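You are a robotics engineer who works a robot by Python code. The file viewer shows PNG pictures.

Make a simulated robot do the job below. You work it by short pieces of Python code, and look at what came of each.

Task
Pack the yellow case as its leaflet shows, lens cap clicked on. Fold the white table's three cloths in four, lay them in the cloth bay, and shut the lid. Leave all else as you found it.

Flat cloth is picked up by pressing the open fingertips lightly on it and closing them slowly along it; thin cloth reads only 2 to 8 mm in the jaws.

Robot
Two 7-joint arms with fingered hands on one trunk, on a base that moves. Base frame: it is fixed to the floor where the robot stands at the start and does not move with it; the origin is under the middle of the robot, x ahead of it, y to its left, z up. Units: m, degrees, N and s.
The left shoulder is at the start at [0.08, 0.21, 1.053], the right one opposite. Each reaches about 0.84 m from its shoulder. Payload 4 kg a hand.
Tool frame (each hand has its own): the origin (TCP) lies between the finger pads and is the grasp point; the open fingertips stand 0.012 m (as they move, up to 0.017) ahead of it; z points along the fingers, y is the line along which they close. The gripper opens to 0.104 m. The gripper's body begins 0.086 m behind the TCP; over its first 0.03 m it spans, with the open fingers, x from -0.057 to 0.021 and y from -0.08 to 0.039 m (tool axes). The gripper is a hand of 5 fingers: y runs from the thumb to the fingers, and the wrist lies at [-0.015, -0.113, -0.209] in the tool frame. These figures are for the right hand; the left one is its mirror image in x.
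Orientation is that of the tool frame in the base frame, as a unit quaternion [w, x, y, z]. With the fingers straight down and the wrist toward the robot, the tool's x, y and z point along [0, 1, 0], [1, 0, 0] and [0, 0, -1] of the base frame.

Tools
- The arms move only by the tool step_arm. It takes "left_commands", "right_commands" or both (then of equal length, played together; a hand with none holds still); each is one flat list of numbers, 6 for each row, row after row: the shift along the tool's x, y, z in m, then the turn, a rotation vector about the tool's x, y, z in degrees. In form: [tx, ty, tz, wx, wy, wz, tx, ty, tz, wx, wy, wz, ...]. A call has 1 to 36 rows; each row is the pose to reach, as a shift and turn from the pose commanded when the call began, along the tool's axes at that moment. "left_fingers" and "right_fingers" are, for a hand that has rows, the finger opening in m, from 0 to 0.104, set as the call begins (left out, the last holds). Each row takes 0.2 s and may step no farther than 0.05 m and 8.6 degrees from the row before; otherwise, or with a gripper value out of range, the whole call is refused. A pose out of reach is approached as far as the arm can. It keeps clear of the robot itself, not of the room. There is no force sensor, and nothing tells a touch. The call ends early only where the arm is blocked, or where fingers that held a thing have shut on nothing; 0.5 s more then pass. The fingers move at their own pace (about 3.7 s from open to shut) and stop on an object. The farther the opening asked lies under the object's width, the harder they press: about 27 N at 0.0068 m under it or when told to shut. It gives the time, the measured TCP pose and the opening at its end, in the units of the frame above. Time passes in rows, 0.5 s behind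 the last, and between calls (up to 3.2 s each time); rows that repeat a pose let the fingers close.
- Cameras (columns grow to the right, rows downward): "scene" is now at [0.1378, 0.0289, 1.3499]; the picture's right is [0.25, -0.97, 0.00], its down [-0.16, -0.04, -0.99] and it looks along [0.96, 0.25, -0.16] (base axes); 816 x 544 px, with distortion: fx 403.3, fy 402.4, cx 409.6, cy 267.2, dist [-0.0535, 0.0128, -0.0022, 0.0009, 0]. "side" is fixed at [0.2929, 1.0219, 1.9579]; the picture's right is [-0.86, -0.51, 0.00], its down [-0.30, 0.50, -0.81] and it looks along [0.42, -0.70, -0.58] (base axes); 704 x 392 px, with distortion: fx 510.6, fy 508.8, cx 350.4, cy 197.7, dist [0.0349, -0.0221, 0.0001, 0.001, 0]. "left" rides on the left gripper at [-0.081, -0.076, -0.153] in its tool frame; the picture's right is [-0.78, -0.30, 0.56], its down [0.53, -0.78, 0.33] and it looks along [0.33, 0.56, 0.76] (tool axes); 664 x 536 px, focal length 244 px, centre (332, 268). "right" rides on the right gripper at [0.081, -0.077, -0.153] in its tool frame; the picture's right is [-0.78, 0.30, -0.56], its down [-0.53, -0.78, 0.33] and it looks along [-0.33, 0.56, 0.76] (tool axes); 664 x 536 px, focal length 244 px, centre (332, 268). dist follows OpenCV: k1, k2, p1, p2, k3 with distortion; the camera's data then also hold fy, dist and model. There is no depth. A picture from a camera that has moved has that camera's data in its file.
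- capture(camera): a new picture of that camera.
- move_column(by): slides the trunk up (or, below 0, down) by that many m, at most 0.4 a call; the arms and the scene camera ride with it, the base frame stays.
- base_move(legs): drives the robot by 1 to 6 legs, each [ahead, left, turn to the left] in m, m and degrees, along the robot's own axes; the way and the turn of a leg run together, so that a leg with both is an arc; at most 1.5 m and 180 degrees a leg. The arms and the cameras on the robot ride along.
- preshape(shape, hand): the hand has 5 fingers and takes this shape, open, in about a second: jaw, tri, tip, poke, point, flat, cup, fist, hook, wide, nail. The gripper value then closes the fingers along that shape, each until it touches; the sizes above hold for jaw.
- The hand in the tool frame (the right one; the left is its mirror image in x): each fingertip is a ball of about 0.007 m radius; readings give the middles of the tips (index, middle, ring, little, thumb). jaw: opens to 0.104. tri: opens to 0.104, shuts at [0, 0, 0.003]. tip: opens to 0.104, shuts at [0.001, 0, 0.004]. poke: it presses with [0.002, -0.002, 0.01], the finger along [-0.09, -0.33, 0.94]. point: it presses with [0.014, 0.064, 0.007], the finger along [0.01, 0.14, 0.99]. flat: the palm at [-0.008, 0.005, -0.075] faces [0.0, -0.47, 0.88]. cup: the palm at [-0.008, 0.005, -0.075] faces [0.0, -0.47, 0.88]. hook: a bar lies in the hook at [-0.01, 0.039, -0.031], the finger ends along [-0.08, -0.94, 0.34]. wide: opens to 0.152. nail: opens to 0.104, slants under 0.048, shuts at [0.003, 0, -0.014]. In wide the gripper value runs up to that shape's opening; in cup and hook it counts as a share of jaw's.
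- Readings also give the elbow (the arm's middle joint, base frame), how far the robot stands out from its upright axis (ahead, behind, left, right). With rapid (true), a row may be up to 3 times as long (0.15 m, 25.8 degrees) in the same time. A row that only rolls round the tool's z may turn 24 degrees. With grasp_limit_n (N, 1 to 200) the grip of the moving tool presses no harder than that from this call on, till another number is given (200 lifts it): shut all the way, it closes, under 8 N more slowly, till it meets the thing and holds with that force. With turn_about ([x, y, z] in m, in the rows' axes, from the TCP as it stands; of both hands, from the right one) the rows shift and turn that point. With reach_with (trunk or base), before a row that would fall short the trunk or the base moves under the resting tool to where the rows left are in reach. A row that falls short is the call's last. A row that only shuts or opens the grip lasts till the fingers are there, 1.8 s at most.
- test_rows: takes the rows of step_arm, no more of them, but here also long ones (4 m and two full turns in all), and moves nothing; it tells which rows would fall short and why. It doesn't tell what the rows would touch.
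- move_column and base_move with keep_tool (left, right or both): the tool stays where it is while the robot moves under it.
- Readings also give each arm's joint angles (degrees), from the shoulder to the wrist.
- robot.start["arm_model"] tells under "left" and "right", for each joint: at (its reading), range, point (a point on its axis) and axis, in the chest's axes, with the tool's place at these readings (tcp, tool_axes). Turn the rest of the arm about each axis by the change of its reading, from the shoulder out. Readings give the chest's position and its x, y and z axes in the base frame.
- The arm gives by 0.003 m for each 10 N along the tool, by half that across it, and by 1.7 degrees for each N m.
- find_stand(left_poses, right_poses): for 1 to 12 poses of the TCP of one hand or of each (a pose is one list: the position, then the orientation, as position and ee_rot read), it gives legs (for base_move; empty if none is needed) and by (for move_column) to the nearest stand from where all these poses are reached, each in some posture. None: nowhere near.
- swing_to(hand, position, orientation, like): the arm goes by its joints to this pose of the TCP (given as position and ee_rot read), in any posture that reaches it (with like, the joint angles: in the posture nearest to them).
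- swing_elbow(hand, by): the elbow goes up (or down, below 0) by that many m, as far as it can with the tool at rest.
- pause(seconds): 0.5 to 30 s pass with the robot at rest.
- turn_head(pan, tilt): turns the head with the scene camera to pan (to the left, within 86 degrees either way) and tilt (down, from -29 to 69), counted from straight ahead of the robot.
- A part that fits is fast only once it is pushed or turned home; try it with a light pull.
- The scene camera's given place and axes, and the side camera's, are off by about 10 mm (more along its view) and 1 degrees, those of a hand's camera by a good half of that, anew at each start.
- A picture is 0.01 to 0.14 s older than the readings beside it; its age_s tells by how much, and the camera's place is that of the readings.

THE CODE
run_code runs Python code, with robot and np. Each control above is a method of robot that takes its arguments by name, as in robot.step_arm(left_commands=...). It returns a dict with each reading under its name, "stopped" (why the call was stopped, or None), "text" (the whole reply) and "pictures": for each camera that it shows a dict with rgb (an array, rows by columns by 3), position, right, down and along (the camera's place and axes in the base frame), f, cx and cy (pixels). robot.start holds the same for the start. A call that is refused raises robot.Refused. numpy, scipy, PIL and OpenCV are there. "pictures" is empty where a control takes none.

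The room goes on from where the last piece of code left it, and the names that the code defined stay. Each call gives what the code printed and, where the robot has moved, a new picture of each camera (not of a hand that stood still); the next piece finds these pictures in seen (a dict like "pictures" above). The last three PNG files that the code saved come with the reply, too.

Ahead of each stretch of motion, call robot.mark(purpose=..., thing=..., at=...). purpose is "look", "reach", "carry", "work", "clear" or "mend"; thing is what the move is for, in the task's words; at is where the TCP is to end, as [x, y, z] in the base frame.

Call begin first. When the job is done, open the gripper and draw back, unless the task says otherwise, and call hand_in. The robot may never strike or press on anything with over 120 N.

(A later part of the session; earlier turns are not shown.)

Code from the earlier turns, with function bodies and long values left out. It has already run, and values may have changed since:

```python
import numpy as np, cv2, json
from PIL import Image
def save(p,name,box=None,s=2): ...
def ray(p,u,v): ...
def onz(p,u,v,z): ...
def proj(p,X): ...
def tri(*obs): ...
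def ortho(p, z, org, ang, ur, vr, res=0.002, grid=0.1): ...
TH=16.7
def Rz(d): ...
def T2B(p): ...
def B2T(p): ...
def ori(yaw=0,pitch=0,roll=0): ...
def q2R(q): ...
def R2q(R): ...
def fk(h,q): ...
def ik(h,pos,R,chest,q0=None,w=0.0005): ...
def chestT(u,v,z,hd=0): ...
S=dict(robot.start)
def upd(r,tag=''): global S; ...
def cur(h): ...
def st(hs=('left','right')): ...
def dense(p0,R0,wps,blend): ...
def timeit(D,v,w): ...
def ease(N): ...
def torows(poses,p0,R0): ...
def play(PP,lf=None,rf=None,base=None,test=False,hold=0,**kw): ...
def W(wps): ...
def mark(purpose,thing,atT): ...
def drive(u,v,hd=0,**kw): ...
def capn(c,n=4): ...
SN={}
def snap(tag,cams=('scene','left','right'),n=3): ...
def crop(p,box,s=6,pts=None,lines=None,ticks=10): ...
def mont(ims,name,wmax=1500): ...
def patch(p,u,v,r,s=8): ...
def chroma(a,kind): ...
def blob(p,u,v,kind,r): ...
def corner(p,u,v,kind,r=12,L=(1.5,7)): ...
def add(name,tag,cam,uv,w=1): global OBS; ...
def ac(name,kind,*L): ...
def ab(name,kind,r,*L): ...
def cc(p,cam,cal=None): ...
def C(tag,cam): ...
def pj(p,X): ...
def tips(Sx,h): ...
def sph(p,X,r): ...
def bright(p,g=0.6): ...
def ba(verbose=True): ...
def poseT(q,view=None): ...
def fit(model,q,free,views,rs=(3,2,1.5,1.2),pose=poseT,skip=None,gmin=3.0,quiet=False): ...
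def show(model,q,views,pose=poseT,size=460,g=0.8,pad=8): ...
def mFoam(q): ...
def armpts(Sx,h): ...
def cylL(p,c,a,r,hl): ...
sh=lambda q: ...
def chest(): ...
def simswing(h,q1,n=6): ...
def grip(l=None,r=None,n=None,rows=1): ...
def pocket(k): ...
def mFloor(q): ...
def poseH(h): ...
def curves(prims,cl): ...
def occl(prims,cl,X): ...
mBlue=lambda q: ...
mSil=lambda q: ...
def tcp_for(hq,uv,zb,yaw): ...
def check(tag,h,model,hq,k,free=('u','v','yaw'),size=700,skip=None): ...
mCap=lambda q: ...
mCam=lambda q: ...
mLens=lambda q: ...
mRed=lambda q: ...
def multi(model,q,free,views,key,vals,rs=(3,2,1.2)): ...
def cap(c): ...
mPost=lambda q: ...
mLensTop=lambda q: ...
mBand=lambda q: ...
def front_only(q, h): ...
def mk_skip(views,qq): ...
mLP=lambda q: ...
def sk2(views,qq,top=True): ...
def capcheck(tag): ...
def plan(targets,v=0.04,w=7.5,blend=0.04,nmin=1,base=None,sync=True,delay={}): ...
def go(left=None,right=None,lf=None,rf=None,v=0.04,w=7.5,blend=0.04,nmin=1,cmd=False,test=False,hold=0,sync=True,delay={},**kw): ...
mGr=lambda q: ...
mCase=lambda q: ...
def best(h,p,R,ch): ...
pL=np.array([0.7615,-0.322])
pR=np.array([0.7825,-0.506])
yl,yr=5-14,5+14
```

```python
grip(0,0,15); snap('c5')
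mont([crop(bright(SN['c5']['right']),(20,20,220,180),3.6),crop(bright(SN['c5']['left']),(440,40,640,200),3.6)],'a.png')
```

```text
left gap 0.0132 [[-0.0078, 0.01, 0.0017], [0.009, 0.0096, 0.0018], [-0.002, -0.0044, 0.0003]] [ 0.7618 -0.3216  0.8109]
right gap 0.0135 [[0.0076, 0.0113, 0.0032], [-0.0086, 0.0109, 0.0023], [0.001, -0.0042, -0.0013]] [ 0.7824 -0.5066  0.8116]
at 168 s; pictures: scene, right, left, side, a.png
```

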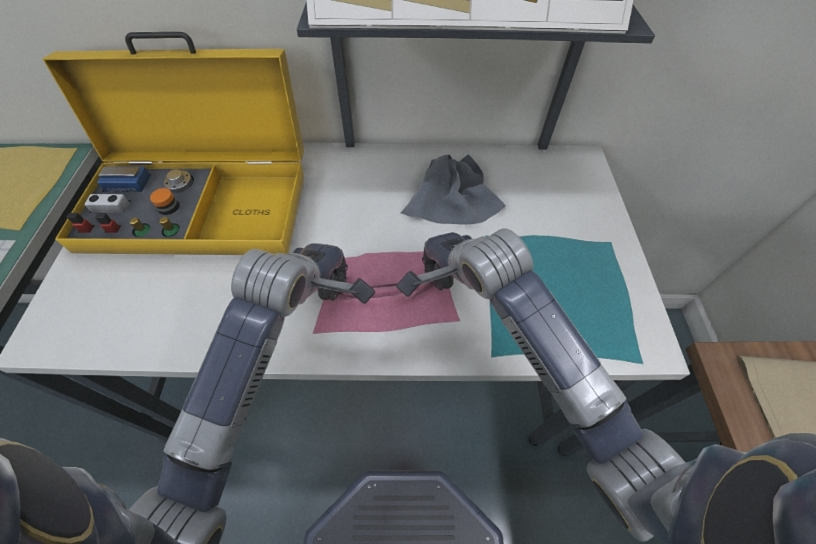

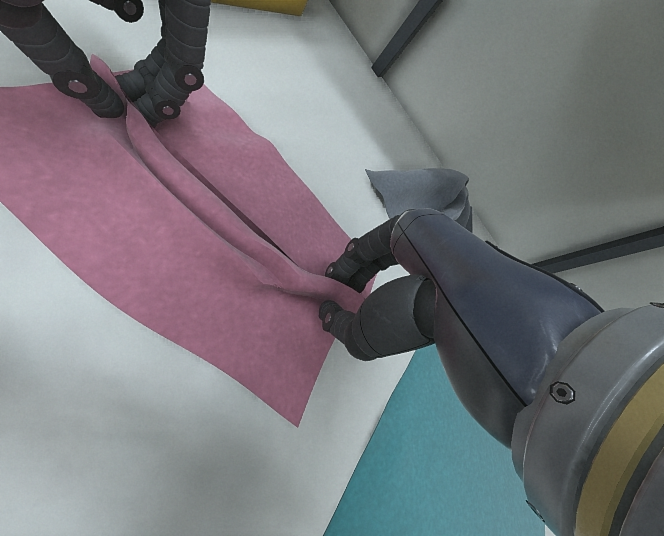

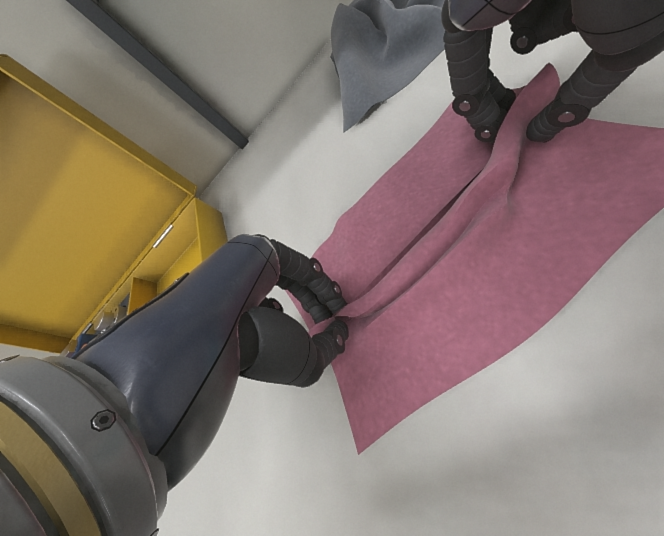

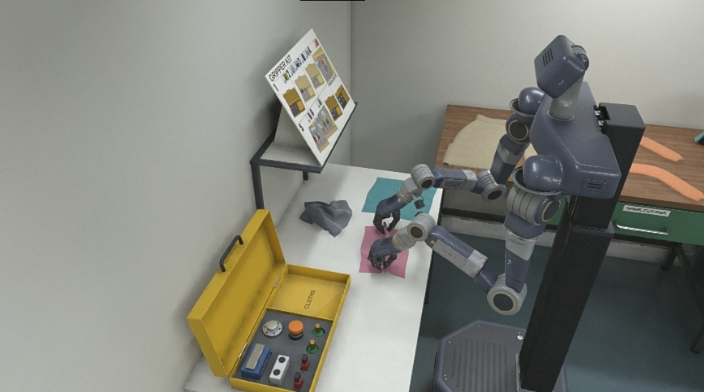

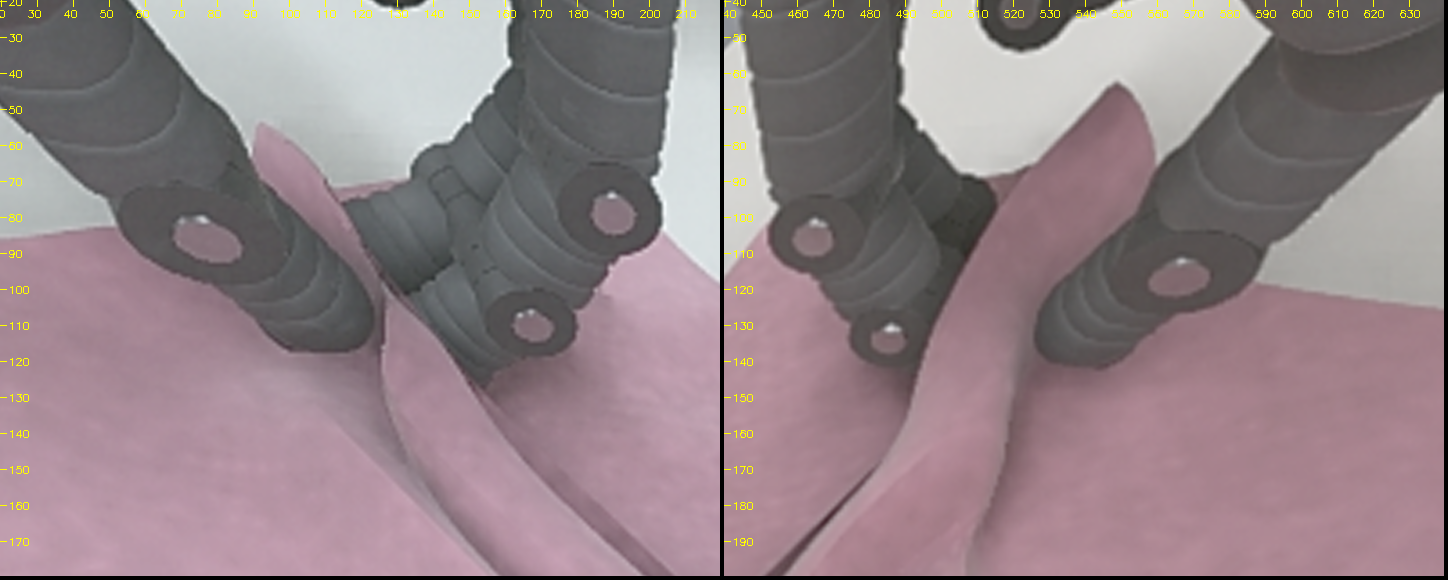

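```python
mark('work','pink cloth',(*pR,0.915))
r=go(left=[((*pL,0.83),ori(yl),0.007),((*pL,0.915),ori(yl))],right=[((*pR,0.83),ori(yr),0.007),((*pR,0.915),ori(yr))],v=0.016,cmd=True,blend=0.003)
st(); snap('c6',('scene','left','right','side'))
mont([crop(SN['c6']['scene'],(290,220,490,360),4),crop(SN['c6']['side'],(330,180,450,290),5)],'a.png')
```

```text
t 170.4 base T [ 0.2952 -0.4448] 0.3 chest z 1.2027 head [-0.1, 56.0]
left [ 0.7616 -0.3217  0.915 ] y [ 0.989 -0.151  0.006] z [ 0.006  0.002 -1.   ] gap 0.0045 tri q [37.3, 28.0, -59.1, 115.0, 13.1, -92.3, 22.4] elb [ 0.469 -0.143  0.933]
right [ 0.7823 -0.5054  0.9156] y [0.946 0.324 0.   ] z [ 0.001 -0.004 -1.   ] gap 0.0096 tri q [24.5, 33.9, -55.2, 107.0, 17.3, -89.2, 21.9] elb [ 0.515 -0.736  0.948]
at 171 s; pictures: scene, right, left, side, a.png
```

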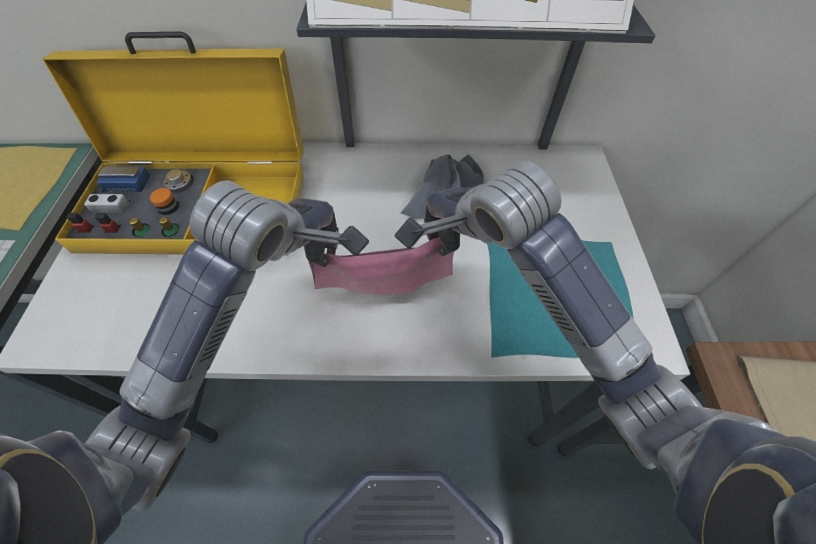

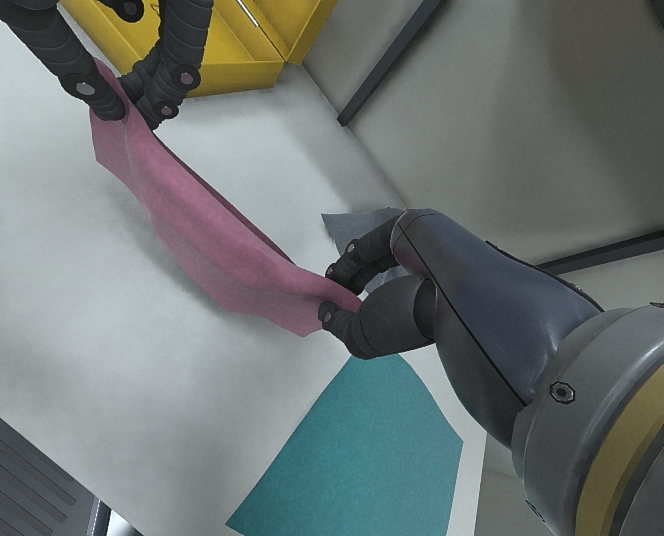

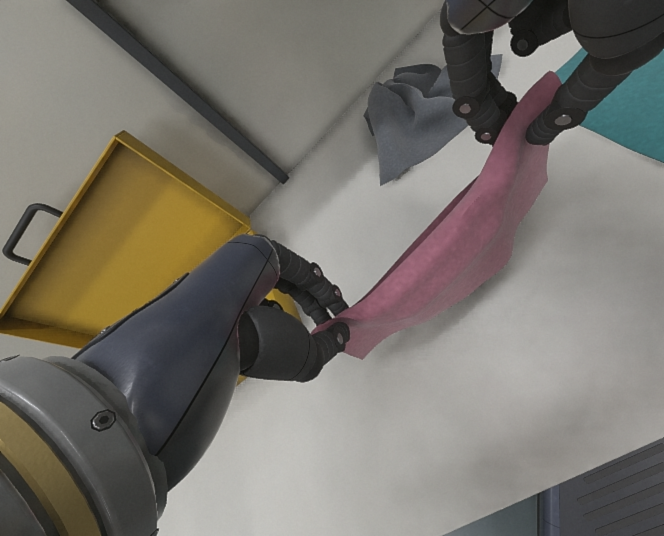

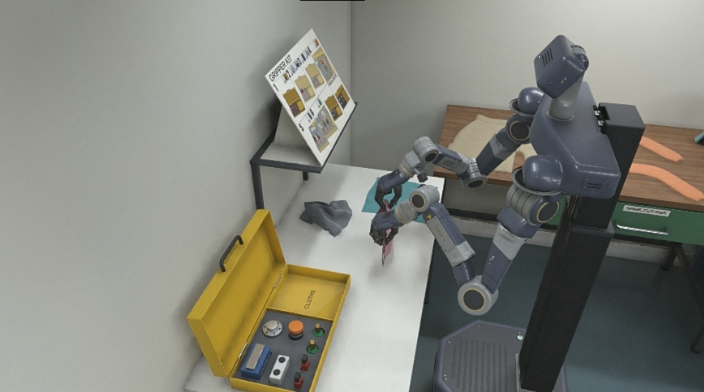

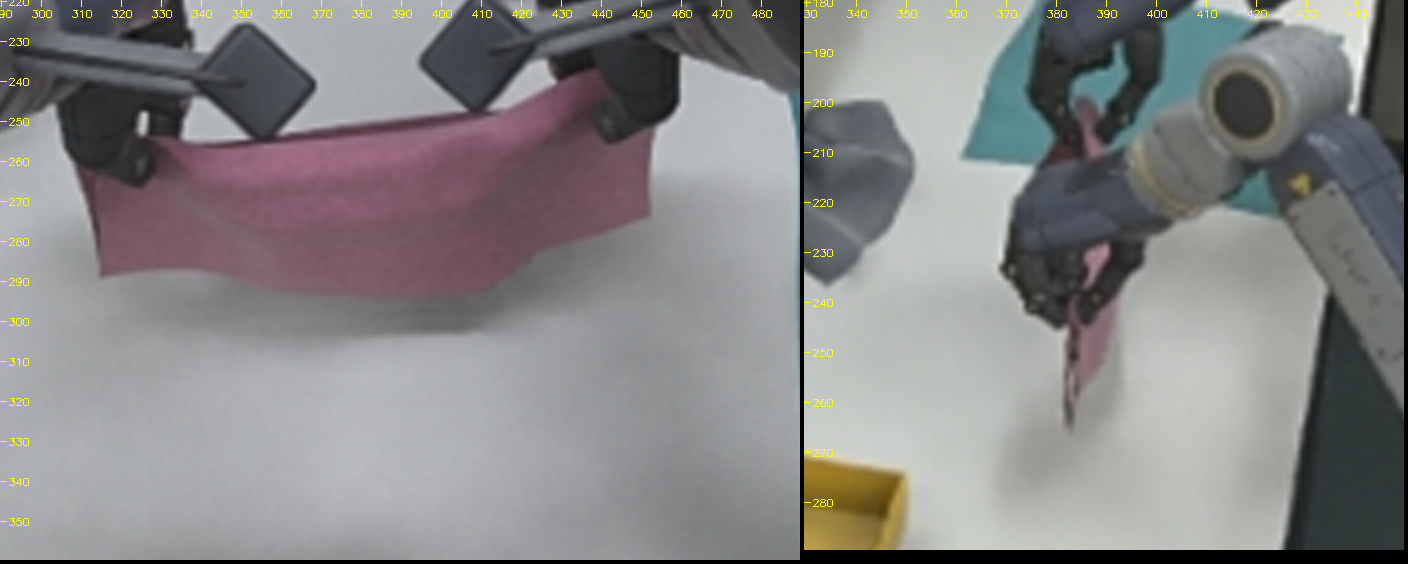

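```python
for nm,obs in (('NL',(('scene',315,289),('left',362,359),('right',96,161))),('NR',(('scene',452.5,273.5),('right',305,337),('left',548,178))),('mid',(('scene',409,293),('right',222,309),('left',506,266)))):
    X,e=tri(*[(C('c6',c),u,v) for c,u,v in obs]); print(nm,B2T(X),e)
for nm,obs in (('apexL',(('right',93,55),('left',309,333))),('apexR',(('left',552,71),('scene',440,237)))):
    X,e=tri(*[(C('c6',c),u,v) for c,u,v in obs]); print(nm,B2T(X),e)
print(S['left_fingertips'],S['right_fingertips'])
mont([crop(bright(SN['c6']['right']),(60,30,380,350),2.3),crop(bright(SN['c6']['left']),(290,50,600,370),2.3)],'a.png')
```

```text
NL [ 0.7557 -0.293   0.8269] [0.0007, 0.0006, 0.0002]
NR [ 0.7881 -0.5309  0.8292] [0.001, 0.0016, 0.0005]
mid [ 0.7489 -0.4538  0.8253] [0.0007, 0.0006, 0.0007]
apexL [ 0.758  -0.3102  0.9333] [0.0004, 0.0004]
apexR [ 0.7668 -0.4975  0.9601] [0.0014, 0.0014]
[[-0.0089, 0.0096, 0.0044], [0.009, 0.0072, 0.0031], [0.0262, -0.0044, -0.0651], [0.0369, -0.006, -0.0698], [-0.0031, -0.0067, 0.0014]] [[0.0076, 0.0113, 0.0032], [-0.008, 0.0086, 0.0031], [-0.0239, -0.0039, -0.0668], [-0.0374, -0.0056, -0.0698], [0.0013, -0.004, -0.0005]]
at 171 s; pictures: a.png
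```

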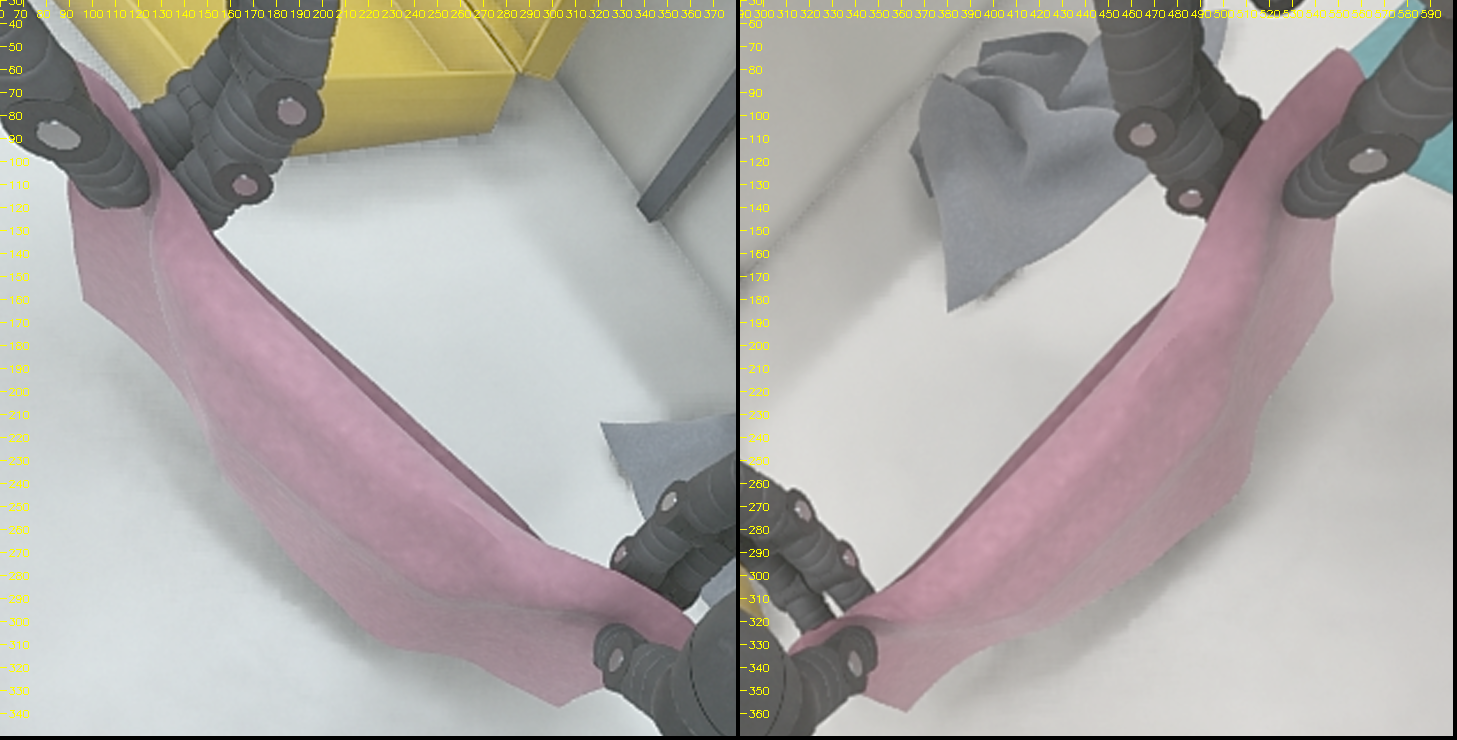

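```python
mark('work','pink cloth',(0.88,-0.507,0.822))
L=[((0.795,-0.3205,0.885),ori(-11,-3)),((0.845,-0.3195,0.848),ori(-12,-9)),((0.880,-0.319,0.823),ori(-13,-14))]
Rr=[((0.807,-0.5065,0.885),ori(17,-3)),((0.850,-0.5075,0.848),ori(15,-9)),((0.880,-0.508,0.823),ori(14,-14))]
r=go(left=L,right=Rr,v=0.014,blend=0.02)
st(); snap('c7',('scene','left','right','side'))
```

```text
t 174.3 base T [ 0.2952 -0.4448] 0.3 chest z 1.203 head [-0.1, 56.0]
left [ 0.8805 -0.3199  0.8232] y [ 0.943 -0.227 -0.242] z [-0.236  0.052 -0.97 ] gap 0.0045 tri q [20.5, 47.0, -52.0, 68.3, 30.5, -76.9, 13.8] elb [ 0.567 -0.147  0.99 ]
right [ 0.8807 -0.508   0.8228] y [ 0.943  0.232 -0.24 ] z [-0.234 -0.053 -0.971] gap 0.0093 tri q [10.4, 47.4, -48.3, 65.3, 26.2, -77.3, 19.8] elb [ 0.584 -0.709  0.99 ]
at 174 s; pictures: scene, right, left, side
```

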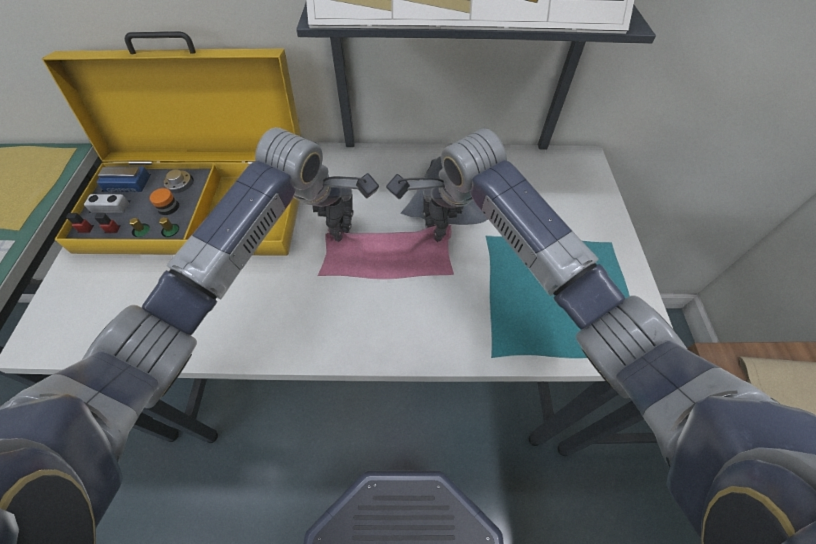

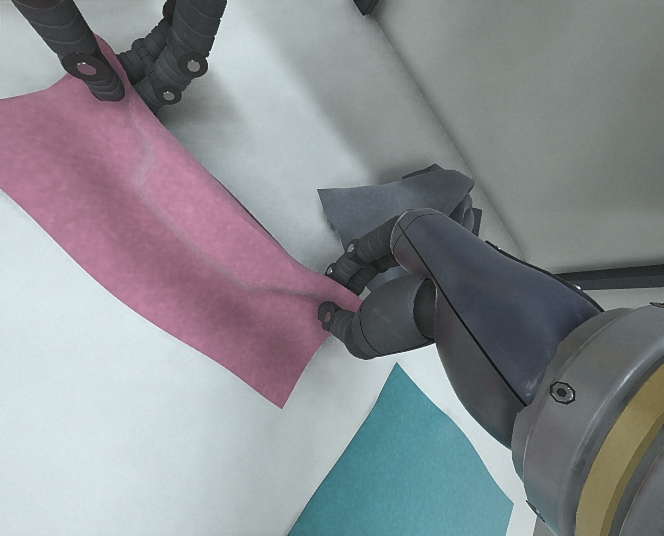

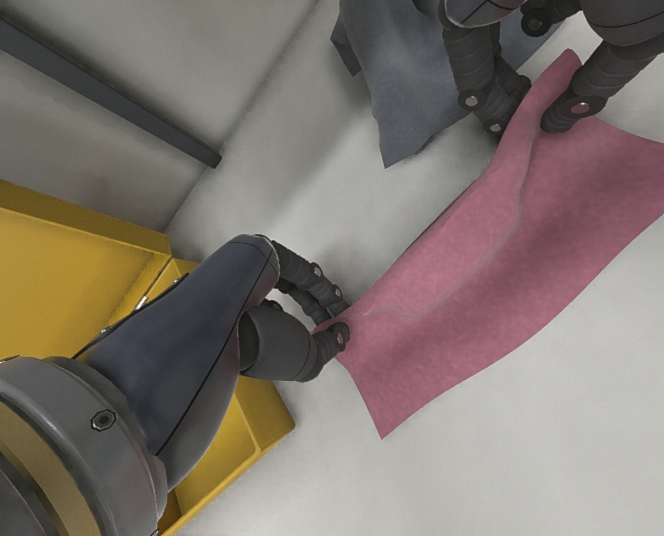

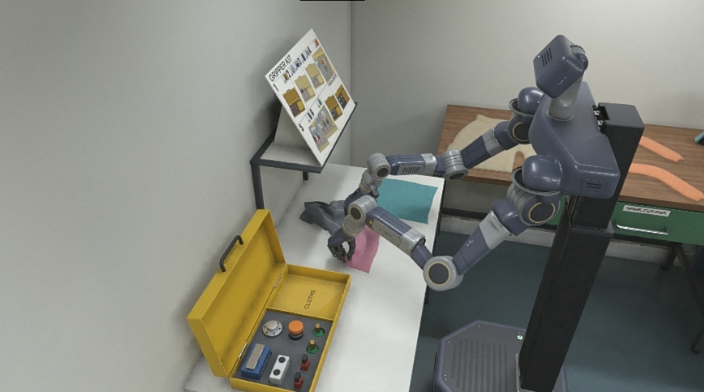

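```python
mark('clear','pink cloth',(0.885,-0.52,0.885))
grip(0.035,0.035)
r=go(left=[((0.888,-0.319,0.85),ori(-13,-10)),((0.885,-0.31,0.89),ori(-20,0))],right=[((0.888,-0.508,0.85),ori(14,-10)),((0.885,-0.53,0.89),ori(14,0))],v=0.015,blend=0.015,lf=0.08,rf=0.08)
st(); snap('c8',('scene','left','right','side'))
def orth3(tag,ur,vr,z=0.803,res=0.00066,cams=('scene','left','right'),name='a.png'):
    mont([ortho(bright(C(tag,c),0.85),z,(0,0),TH,ur,vr,res,0.05) for c in cams],name,1600)
orth3('c8',(0.74,0.96),(-0.58,-0.25),res=0.00045)
```

```text
left gap 0.036 [[-0.0079, 0.024, 0.0044], [0.0091, 0.0248, 0.0041], [0.0002, -0.0262, 0.0024]] [ 0.8797 -0.3197  0.8225]
right gap 0.0366 [[0.008, 0.025, 0.0041], [-0.0084, 0.0252, 0.0039], [0.0004, -0.0264, 0.0034]] [ 0.8806 -0.5089  0.8227]
t 177.5 base T [ 0.2952 -0.4448] 0.3 chest z 1.2025 head [-0.1, 56.0]
left [ 0.8849 -0.3101  0.8901] y [ 0.94  -0.341 -0.002] z [-0.     0.004 -1.   ] gap 0.0798 tri q [29.1, 43.7, -50.9, 84.4, 30.7, -74.5, 6.3] elb [ 0.541 -0.126  0.977]
right [ 0.8855 -0.5301  0.8901] y [ 0.97   0.244 -0.006] z [-0.006 -0.003 -1.   ] gap 0.0795 tri q [19.8, 43.6, -49.4, 83.6, 21.6, -76.9, 19.7] elb [ 0.559 -0.737  0.976]
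at 178 s; pictures: scene, right, left, side, a.png
```

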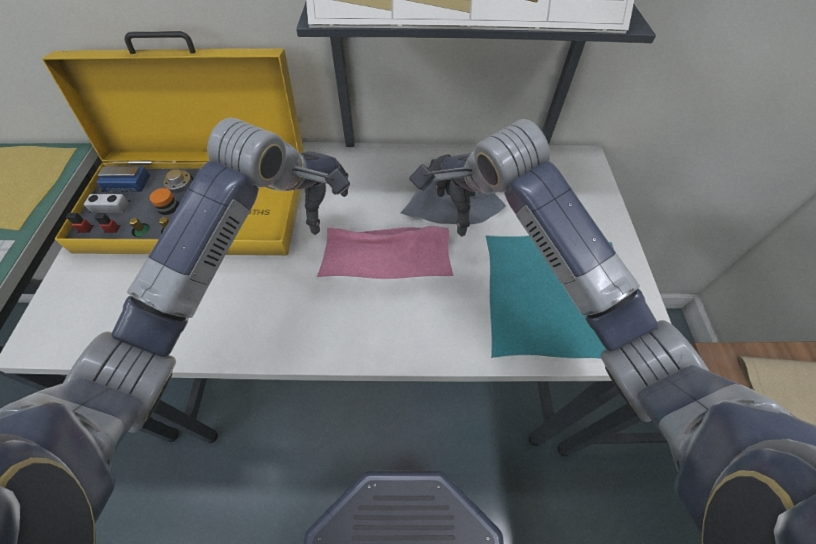

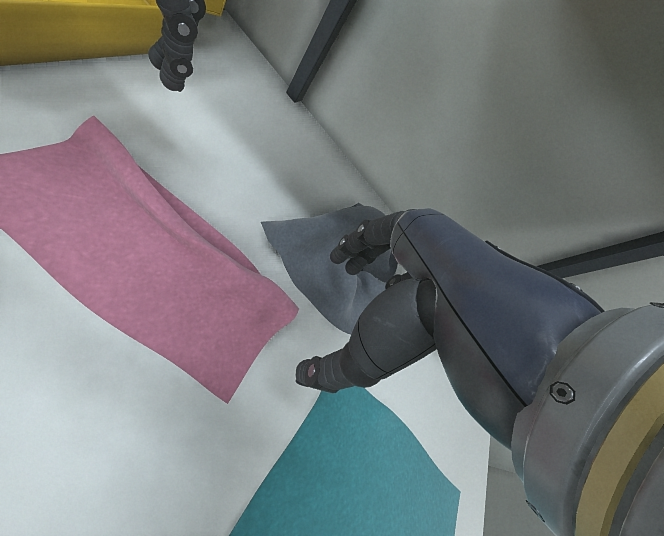

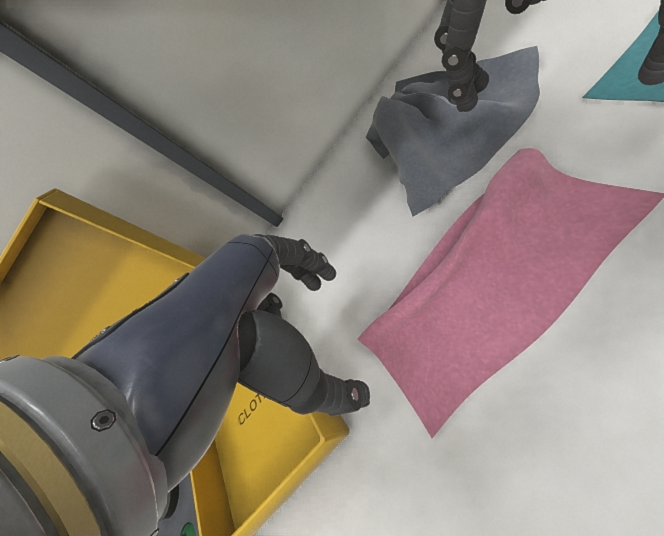

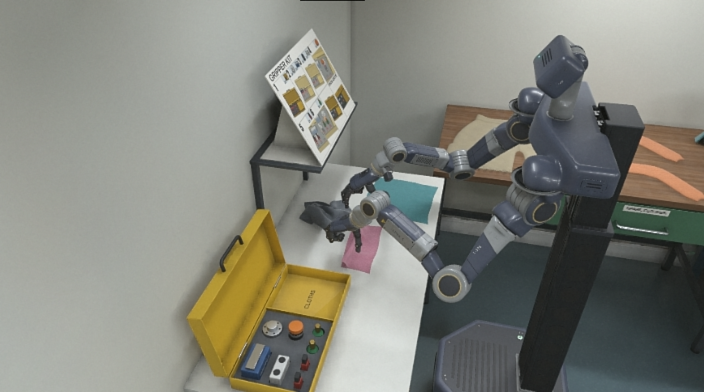

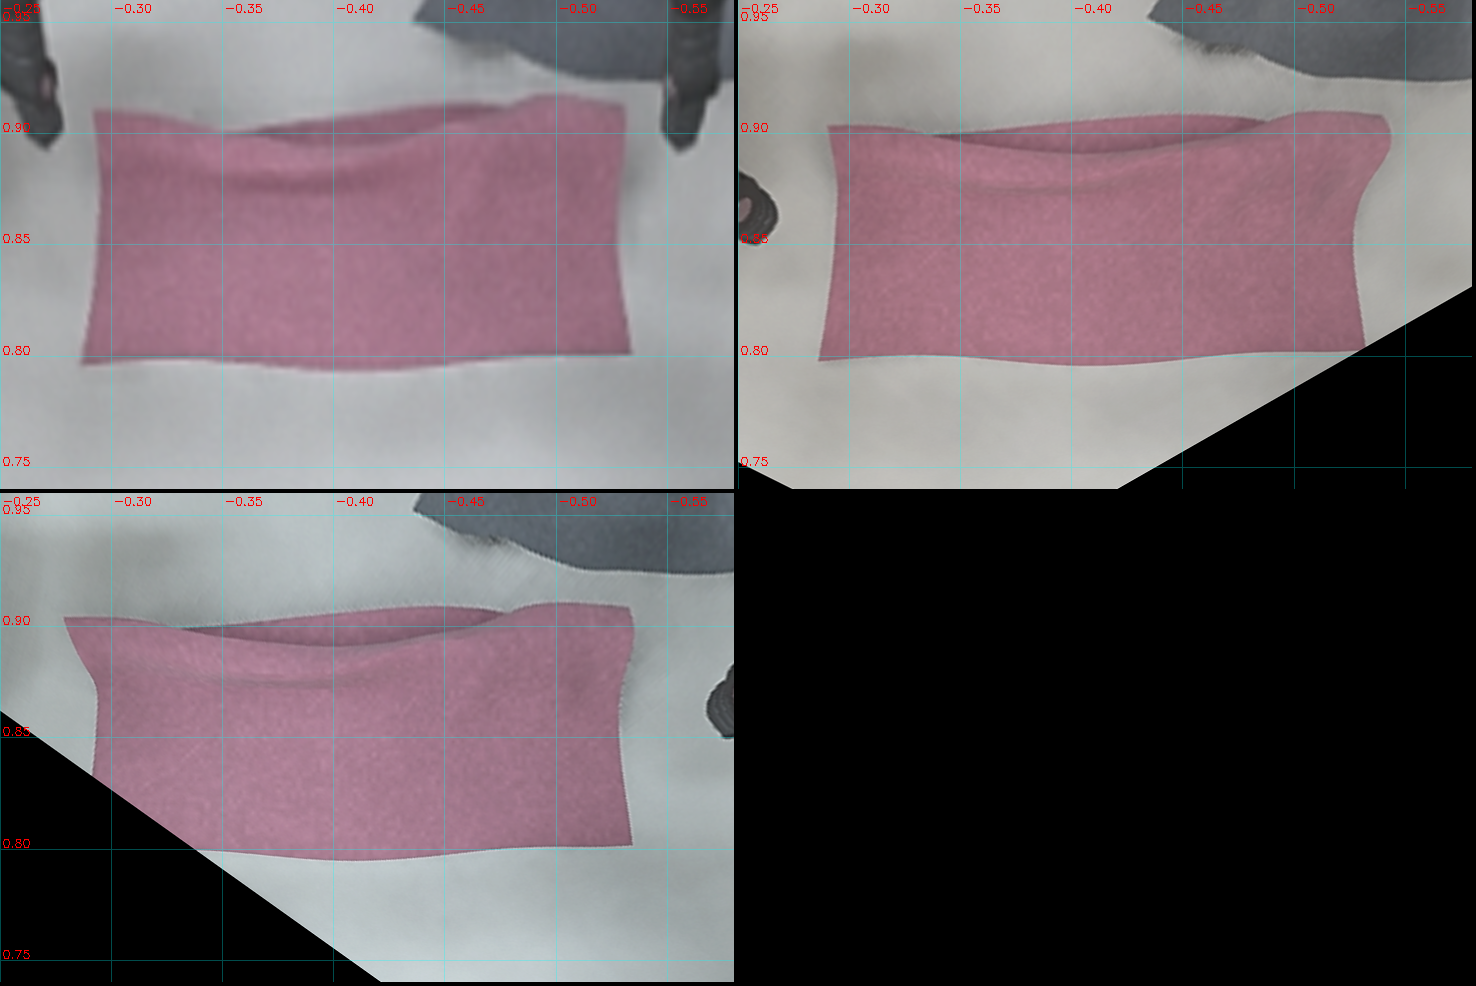

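```python
def enh(im,sig=4,gain=9):
    g=im.astype('f4').mean(2); b=cv2.GaussianBlur(g,(0,0),sig); m=np.median(b[b.shape[0]//3:2*b.shape[0]//3,b.shape[1]//3:2*b.shape[1]//3]); o=np.clip(128+(b-m)*gain,0,255).astype('u1'); return np.dstack([o]*3)
mont([enh(ortho(C('c8',c),0.803,(0,0),TH,(0.77,0.93),(-0.56,-0.27),0.0004,0)) for c in('scene','left','right')]+[crop(SN['c8']['side'],(330,215,395,285),7)],'a.png')
for nm,obs in (('NL',(('scene',317.5,276.5),('left',432,438))),('NR',(('scene',452.5,276),('right',227,404))),('FL',(('right',94,116),('left',358,339))),('FR',(('right',298,309),('left',527,149)))):
    X,e=tri(*[(C('c8',c),u,v) for c,u,v in obs]); print(nm,B2T(X),e)
mont([crop(bright(SN['c7']['right']),(200,240,380,420),4),crop(bright(SN['c7']['left']),(290,270,470,450),4),crop(bright(SN['c8']['right']),(170,260,330,420),4.5),crop(bright(SN['c8']['left']),(340,290,500,450),4.5)],'b.png')
```

```text
NL [ 0.7974 -0.2868  0.8012] [0.001, 0.001]
NR [ 0.8013 -0.5344  0.8003] [0.0009, 0.0009]
FL [ 0.8924 -0.298   0.8258] [0.0005, 0.0005]
FR [ 0.8946 -0.527   0.8242] [0.002, 0.002]
at 178 s; pictures: a.png, b.png
```

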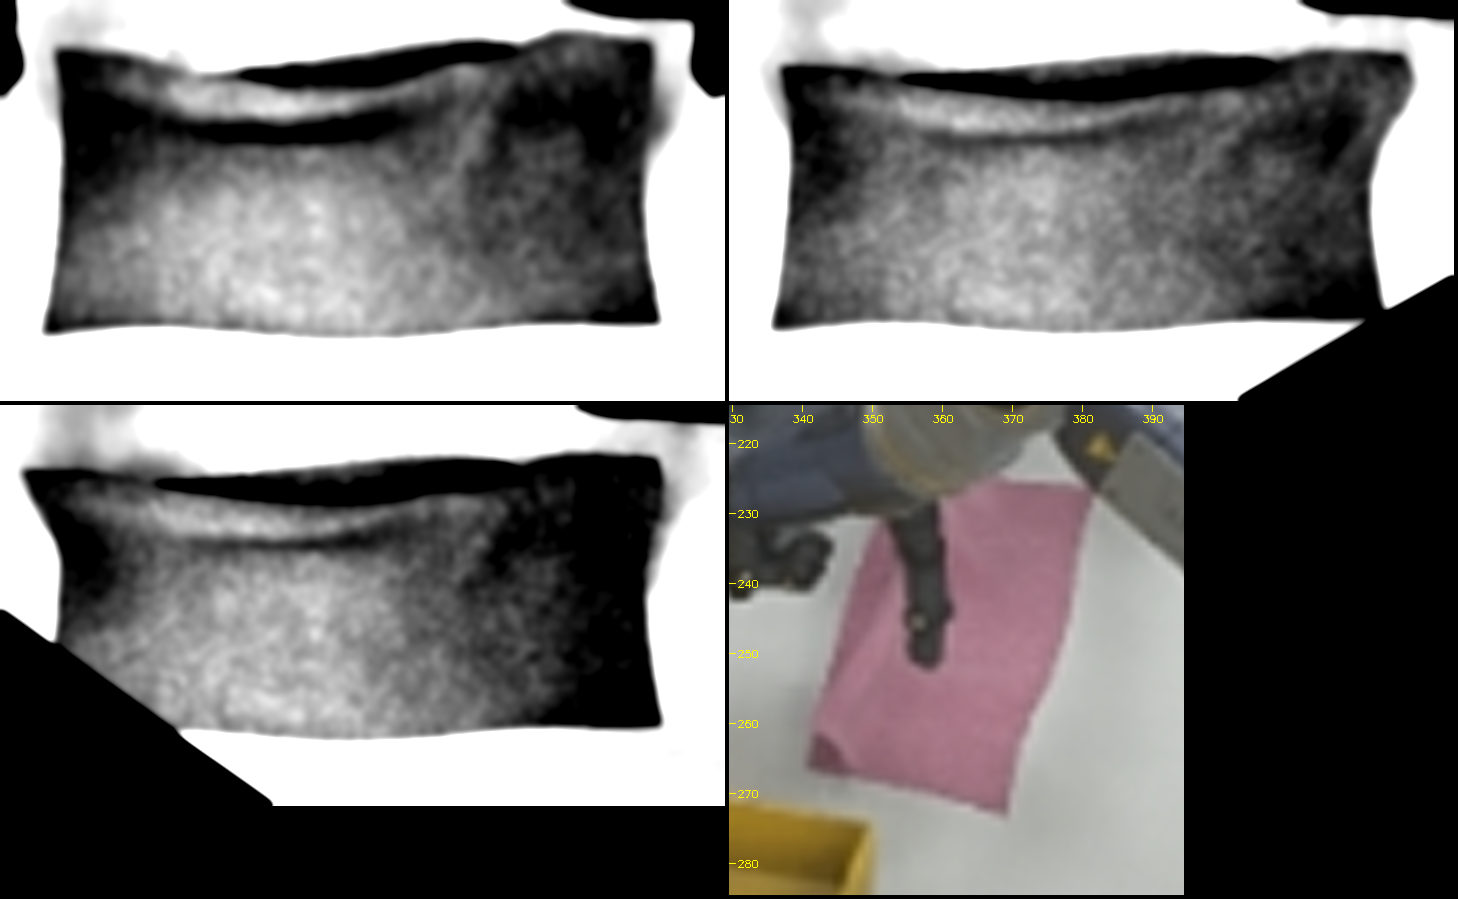

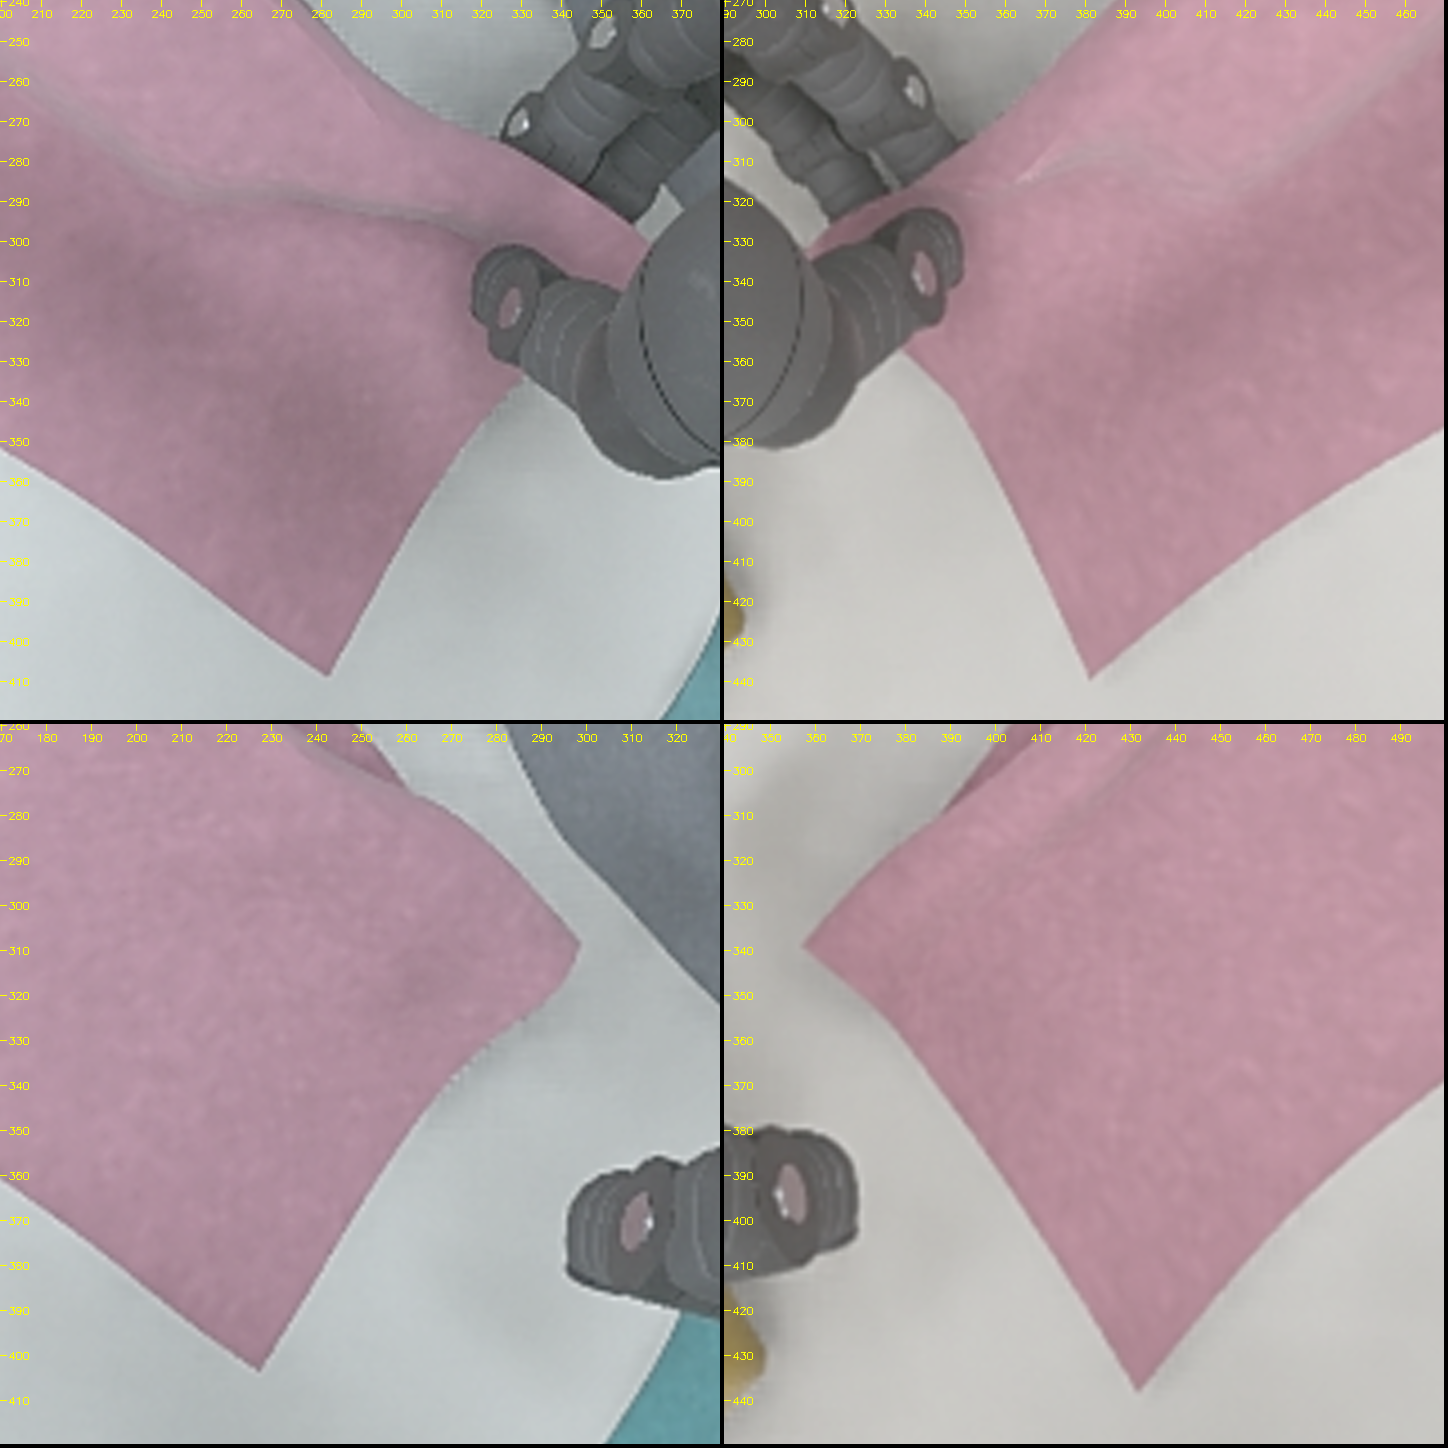

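```python
orth3('c5',(0.66,0.88),(-0.58,-0.25),z=0.801,res=0.00045)
p=C('c6','side'); pts=pj(p,np.array([T2B(x) for x in ((0.7557,-0.293,0.8269),(0.7557,-0.293,0.80),(0.758,-0.31,0.933))]))
p8=C('c8','side'); pts8=pj(p8,np.array([T2B(x) for x in ((0.7974,-0.2868,0.8012),(0.8924,-0.298,0.8258),(0.90,-0.295,0.80),(0.87,-0.295,0.80))]))
mont([crop(bright(p),(365,230,405,280),14,pts=pts),crop(bright(SN['c7']['side']),(335,240,385,285),14),crop(bright(p8),(335,240,385,285),14,pts=pts8),crop(bright(SN['c6']['scene']),(300,245,350,300),12)],'b.png')
```

```text
at 178 s; pictures: a.png, b.png
```

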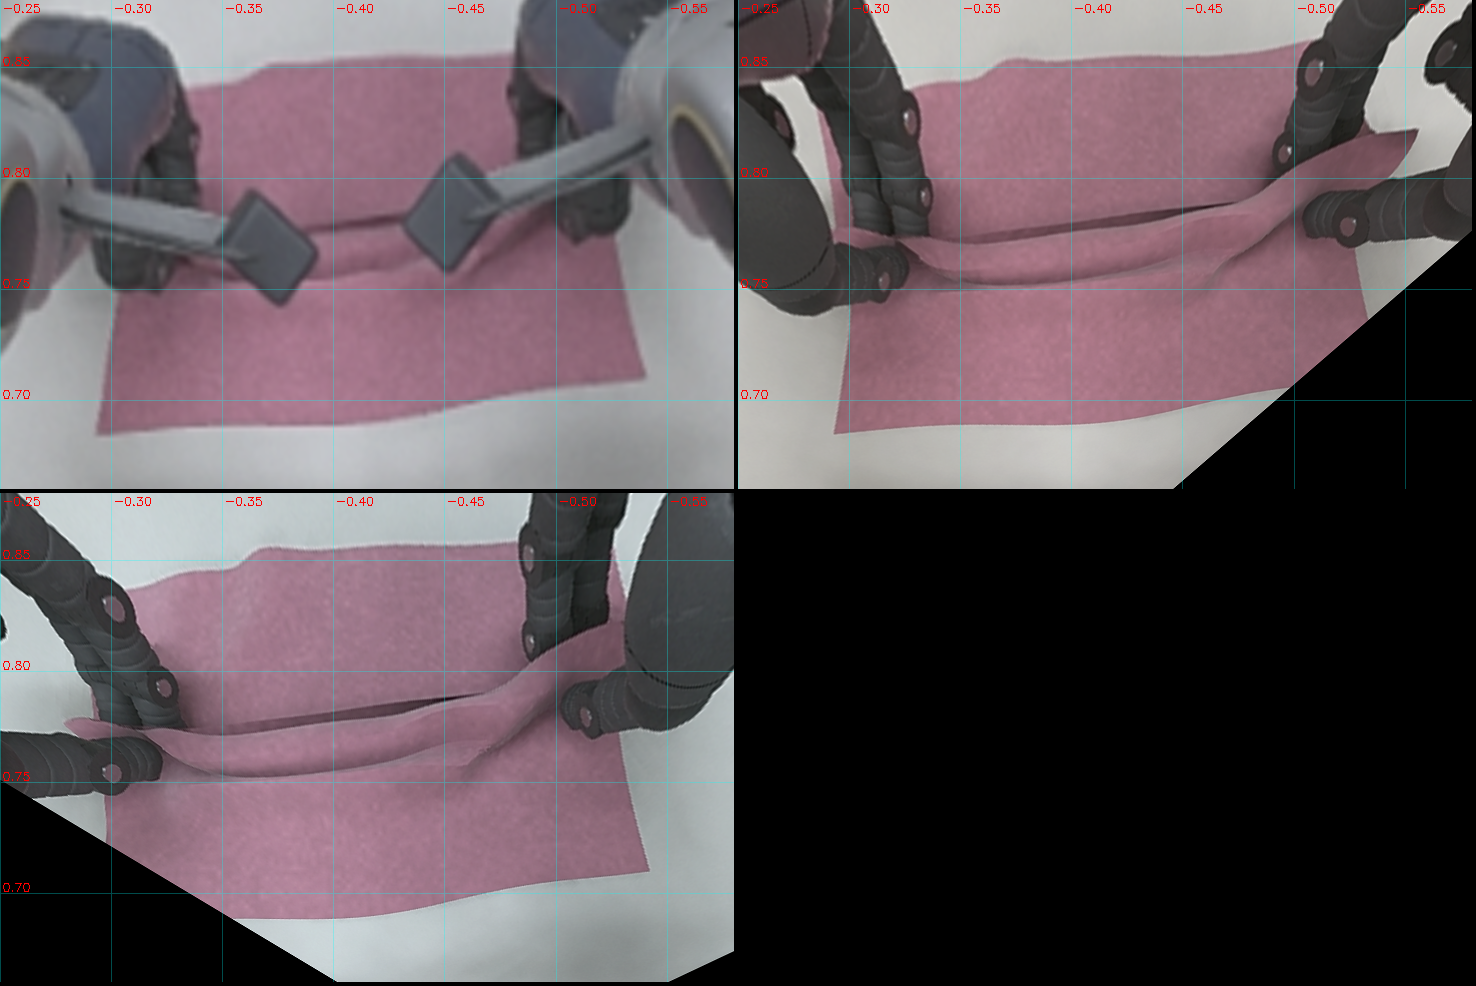

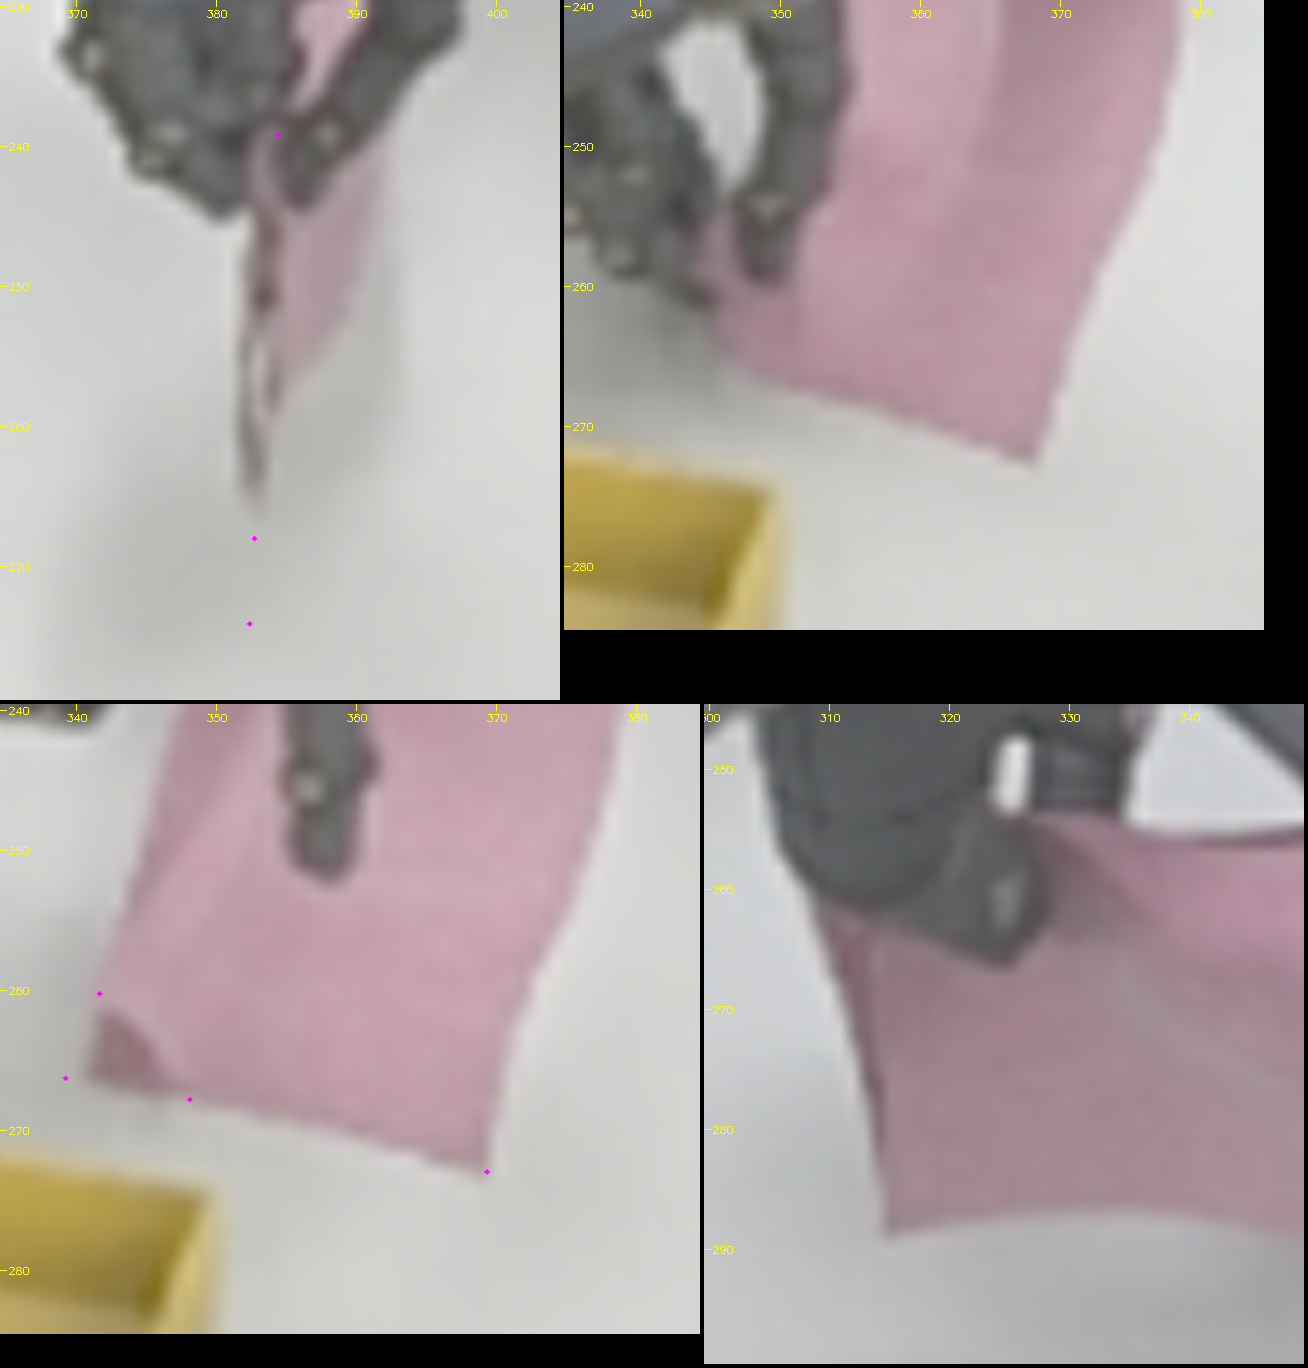

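```python
p2=np.array([0.849,-0.408]); y2=-89
mark('reach','pink cloth',(*p2,0.811))
r=go(left=[((0.855,-0.39,0.875),ori(-75)),((*p2,0.845),ori(y2),0.02),((*p2,0.811),ori(y2),0.009)],right=[((0.765,-0.80,0.89),ori(12))],blend=0.015,sync=False)
st(); snap('c9',('left','right','scene'))
mark('work','pink cloth',(*p2,0.811))
grip(l=0,n=15,rows=2); snap('c10',('scene','left','right','side'))
mont([crop(bright(SN['c10']['left']),(240,200,480,420),3),crop(bright(SN['c10']['scene']),(310,200,470,300),4.5)],'a.png')
```

```text
left off target by [ 0.0006 -0.0013  0.0016]
t 180.9 base T [ 0.2952 -0.4448] 0.3 chest z 1.2027 head [-0.1, 56.0]
left [ 0.8496 -0.4093  0.8126] y [ 0.022 -1.     0.006] z [-0.001 -0.006 -1.   ] gap 0.0795 tri q [15.2, 51.8, -53.4, 52.7, 73.6, -74.8, -69.4] elb [ 0.591 -0.16   1.008]
right [ 0.7644 -0.8003  0.8898] y [0.979 0.206 0.002] z [ 0.001  0.001 -1.   ] gap 0.0795 tri q [66.5, 26.8, -41.6, 102.2, 37.5, -87.6, -24.2] elb [ 0.415 -0.774  0.928]
left gap 0.0 [[-0.009, 0.0024, 0.0044], [0.0086, 0.0035, 0.0038], [0.0028, -0.0104, 0.0044]] [ 0.8498 -0.4095  0.8135]
at 186 s; pictures: scene, right, left, side, a.png
```

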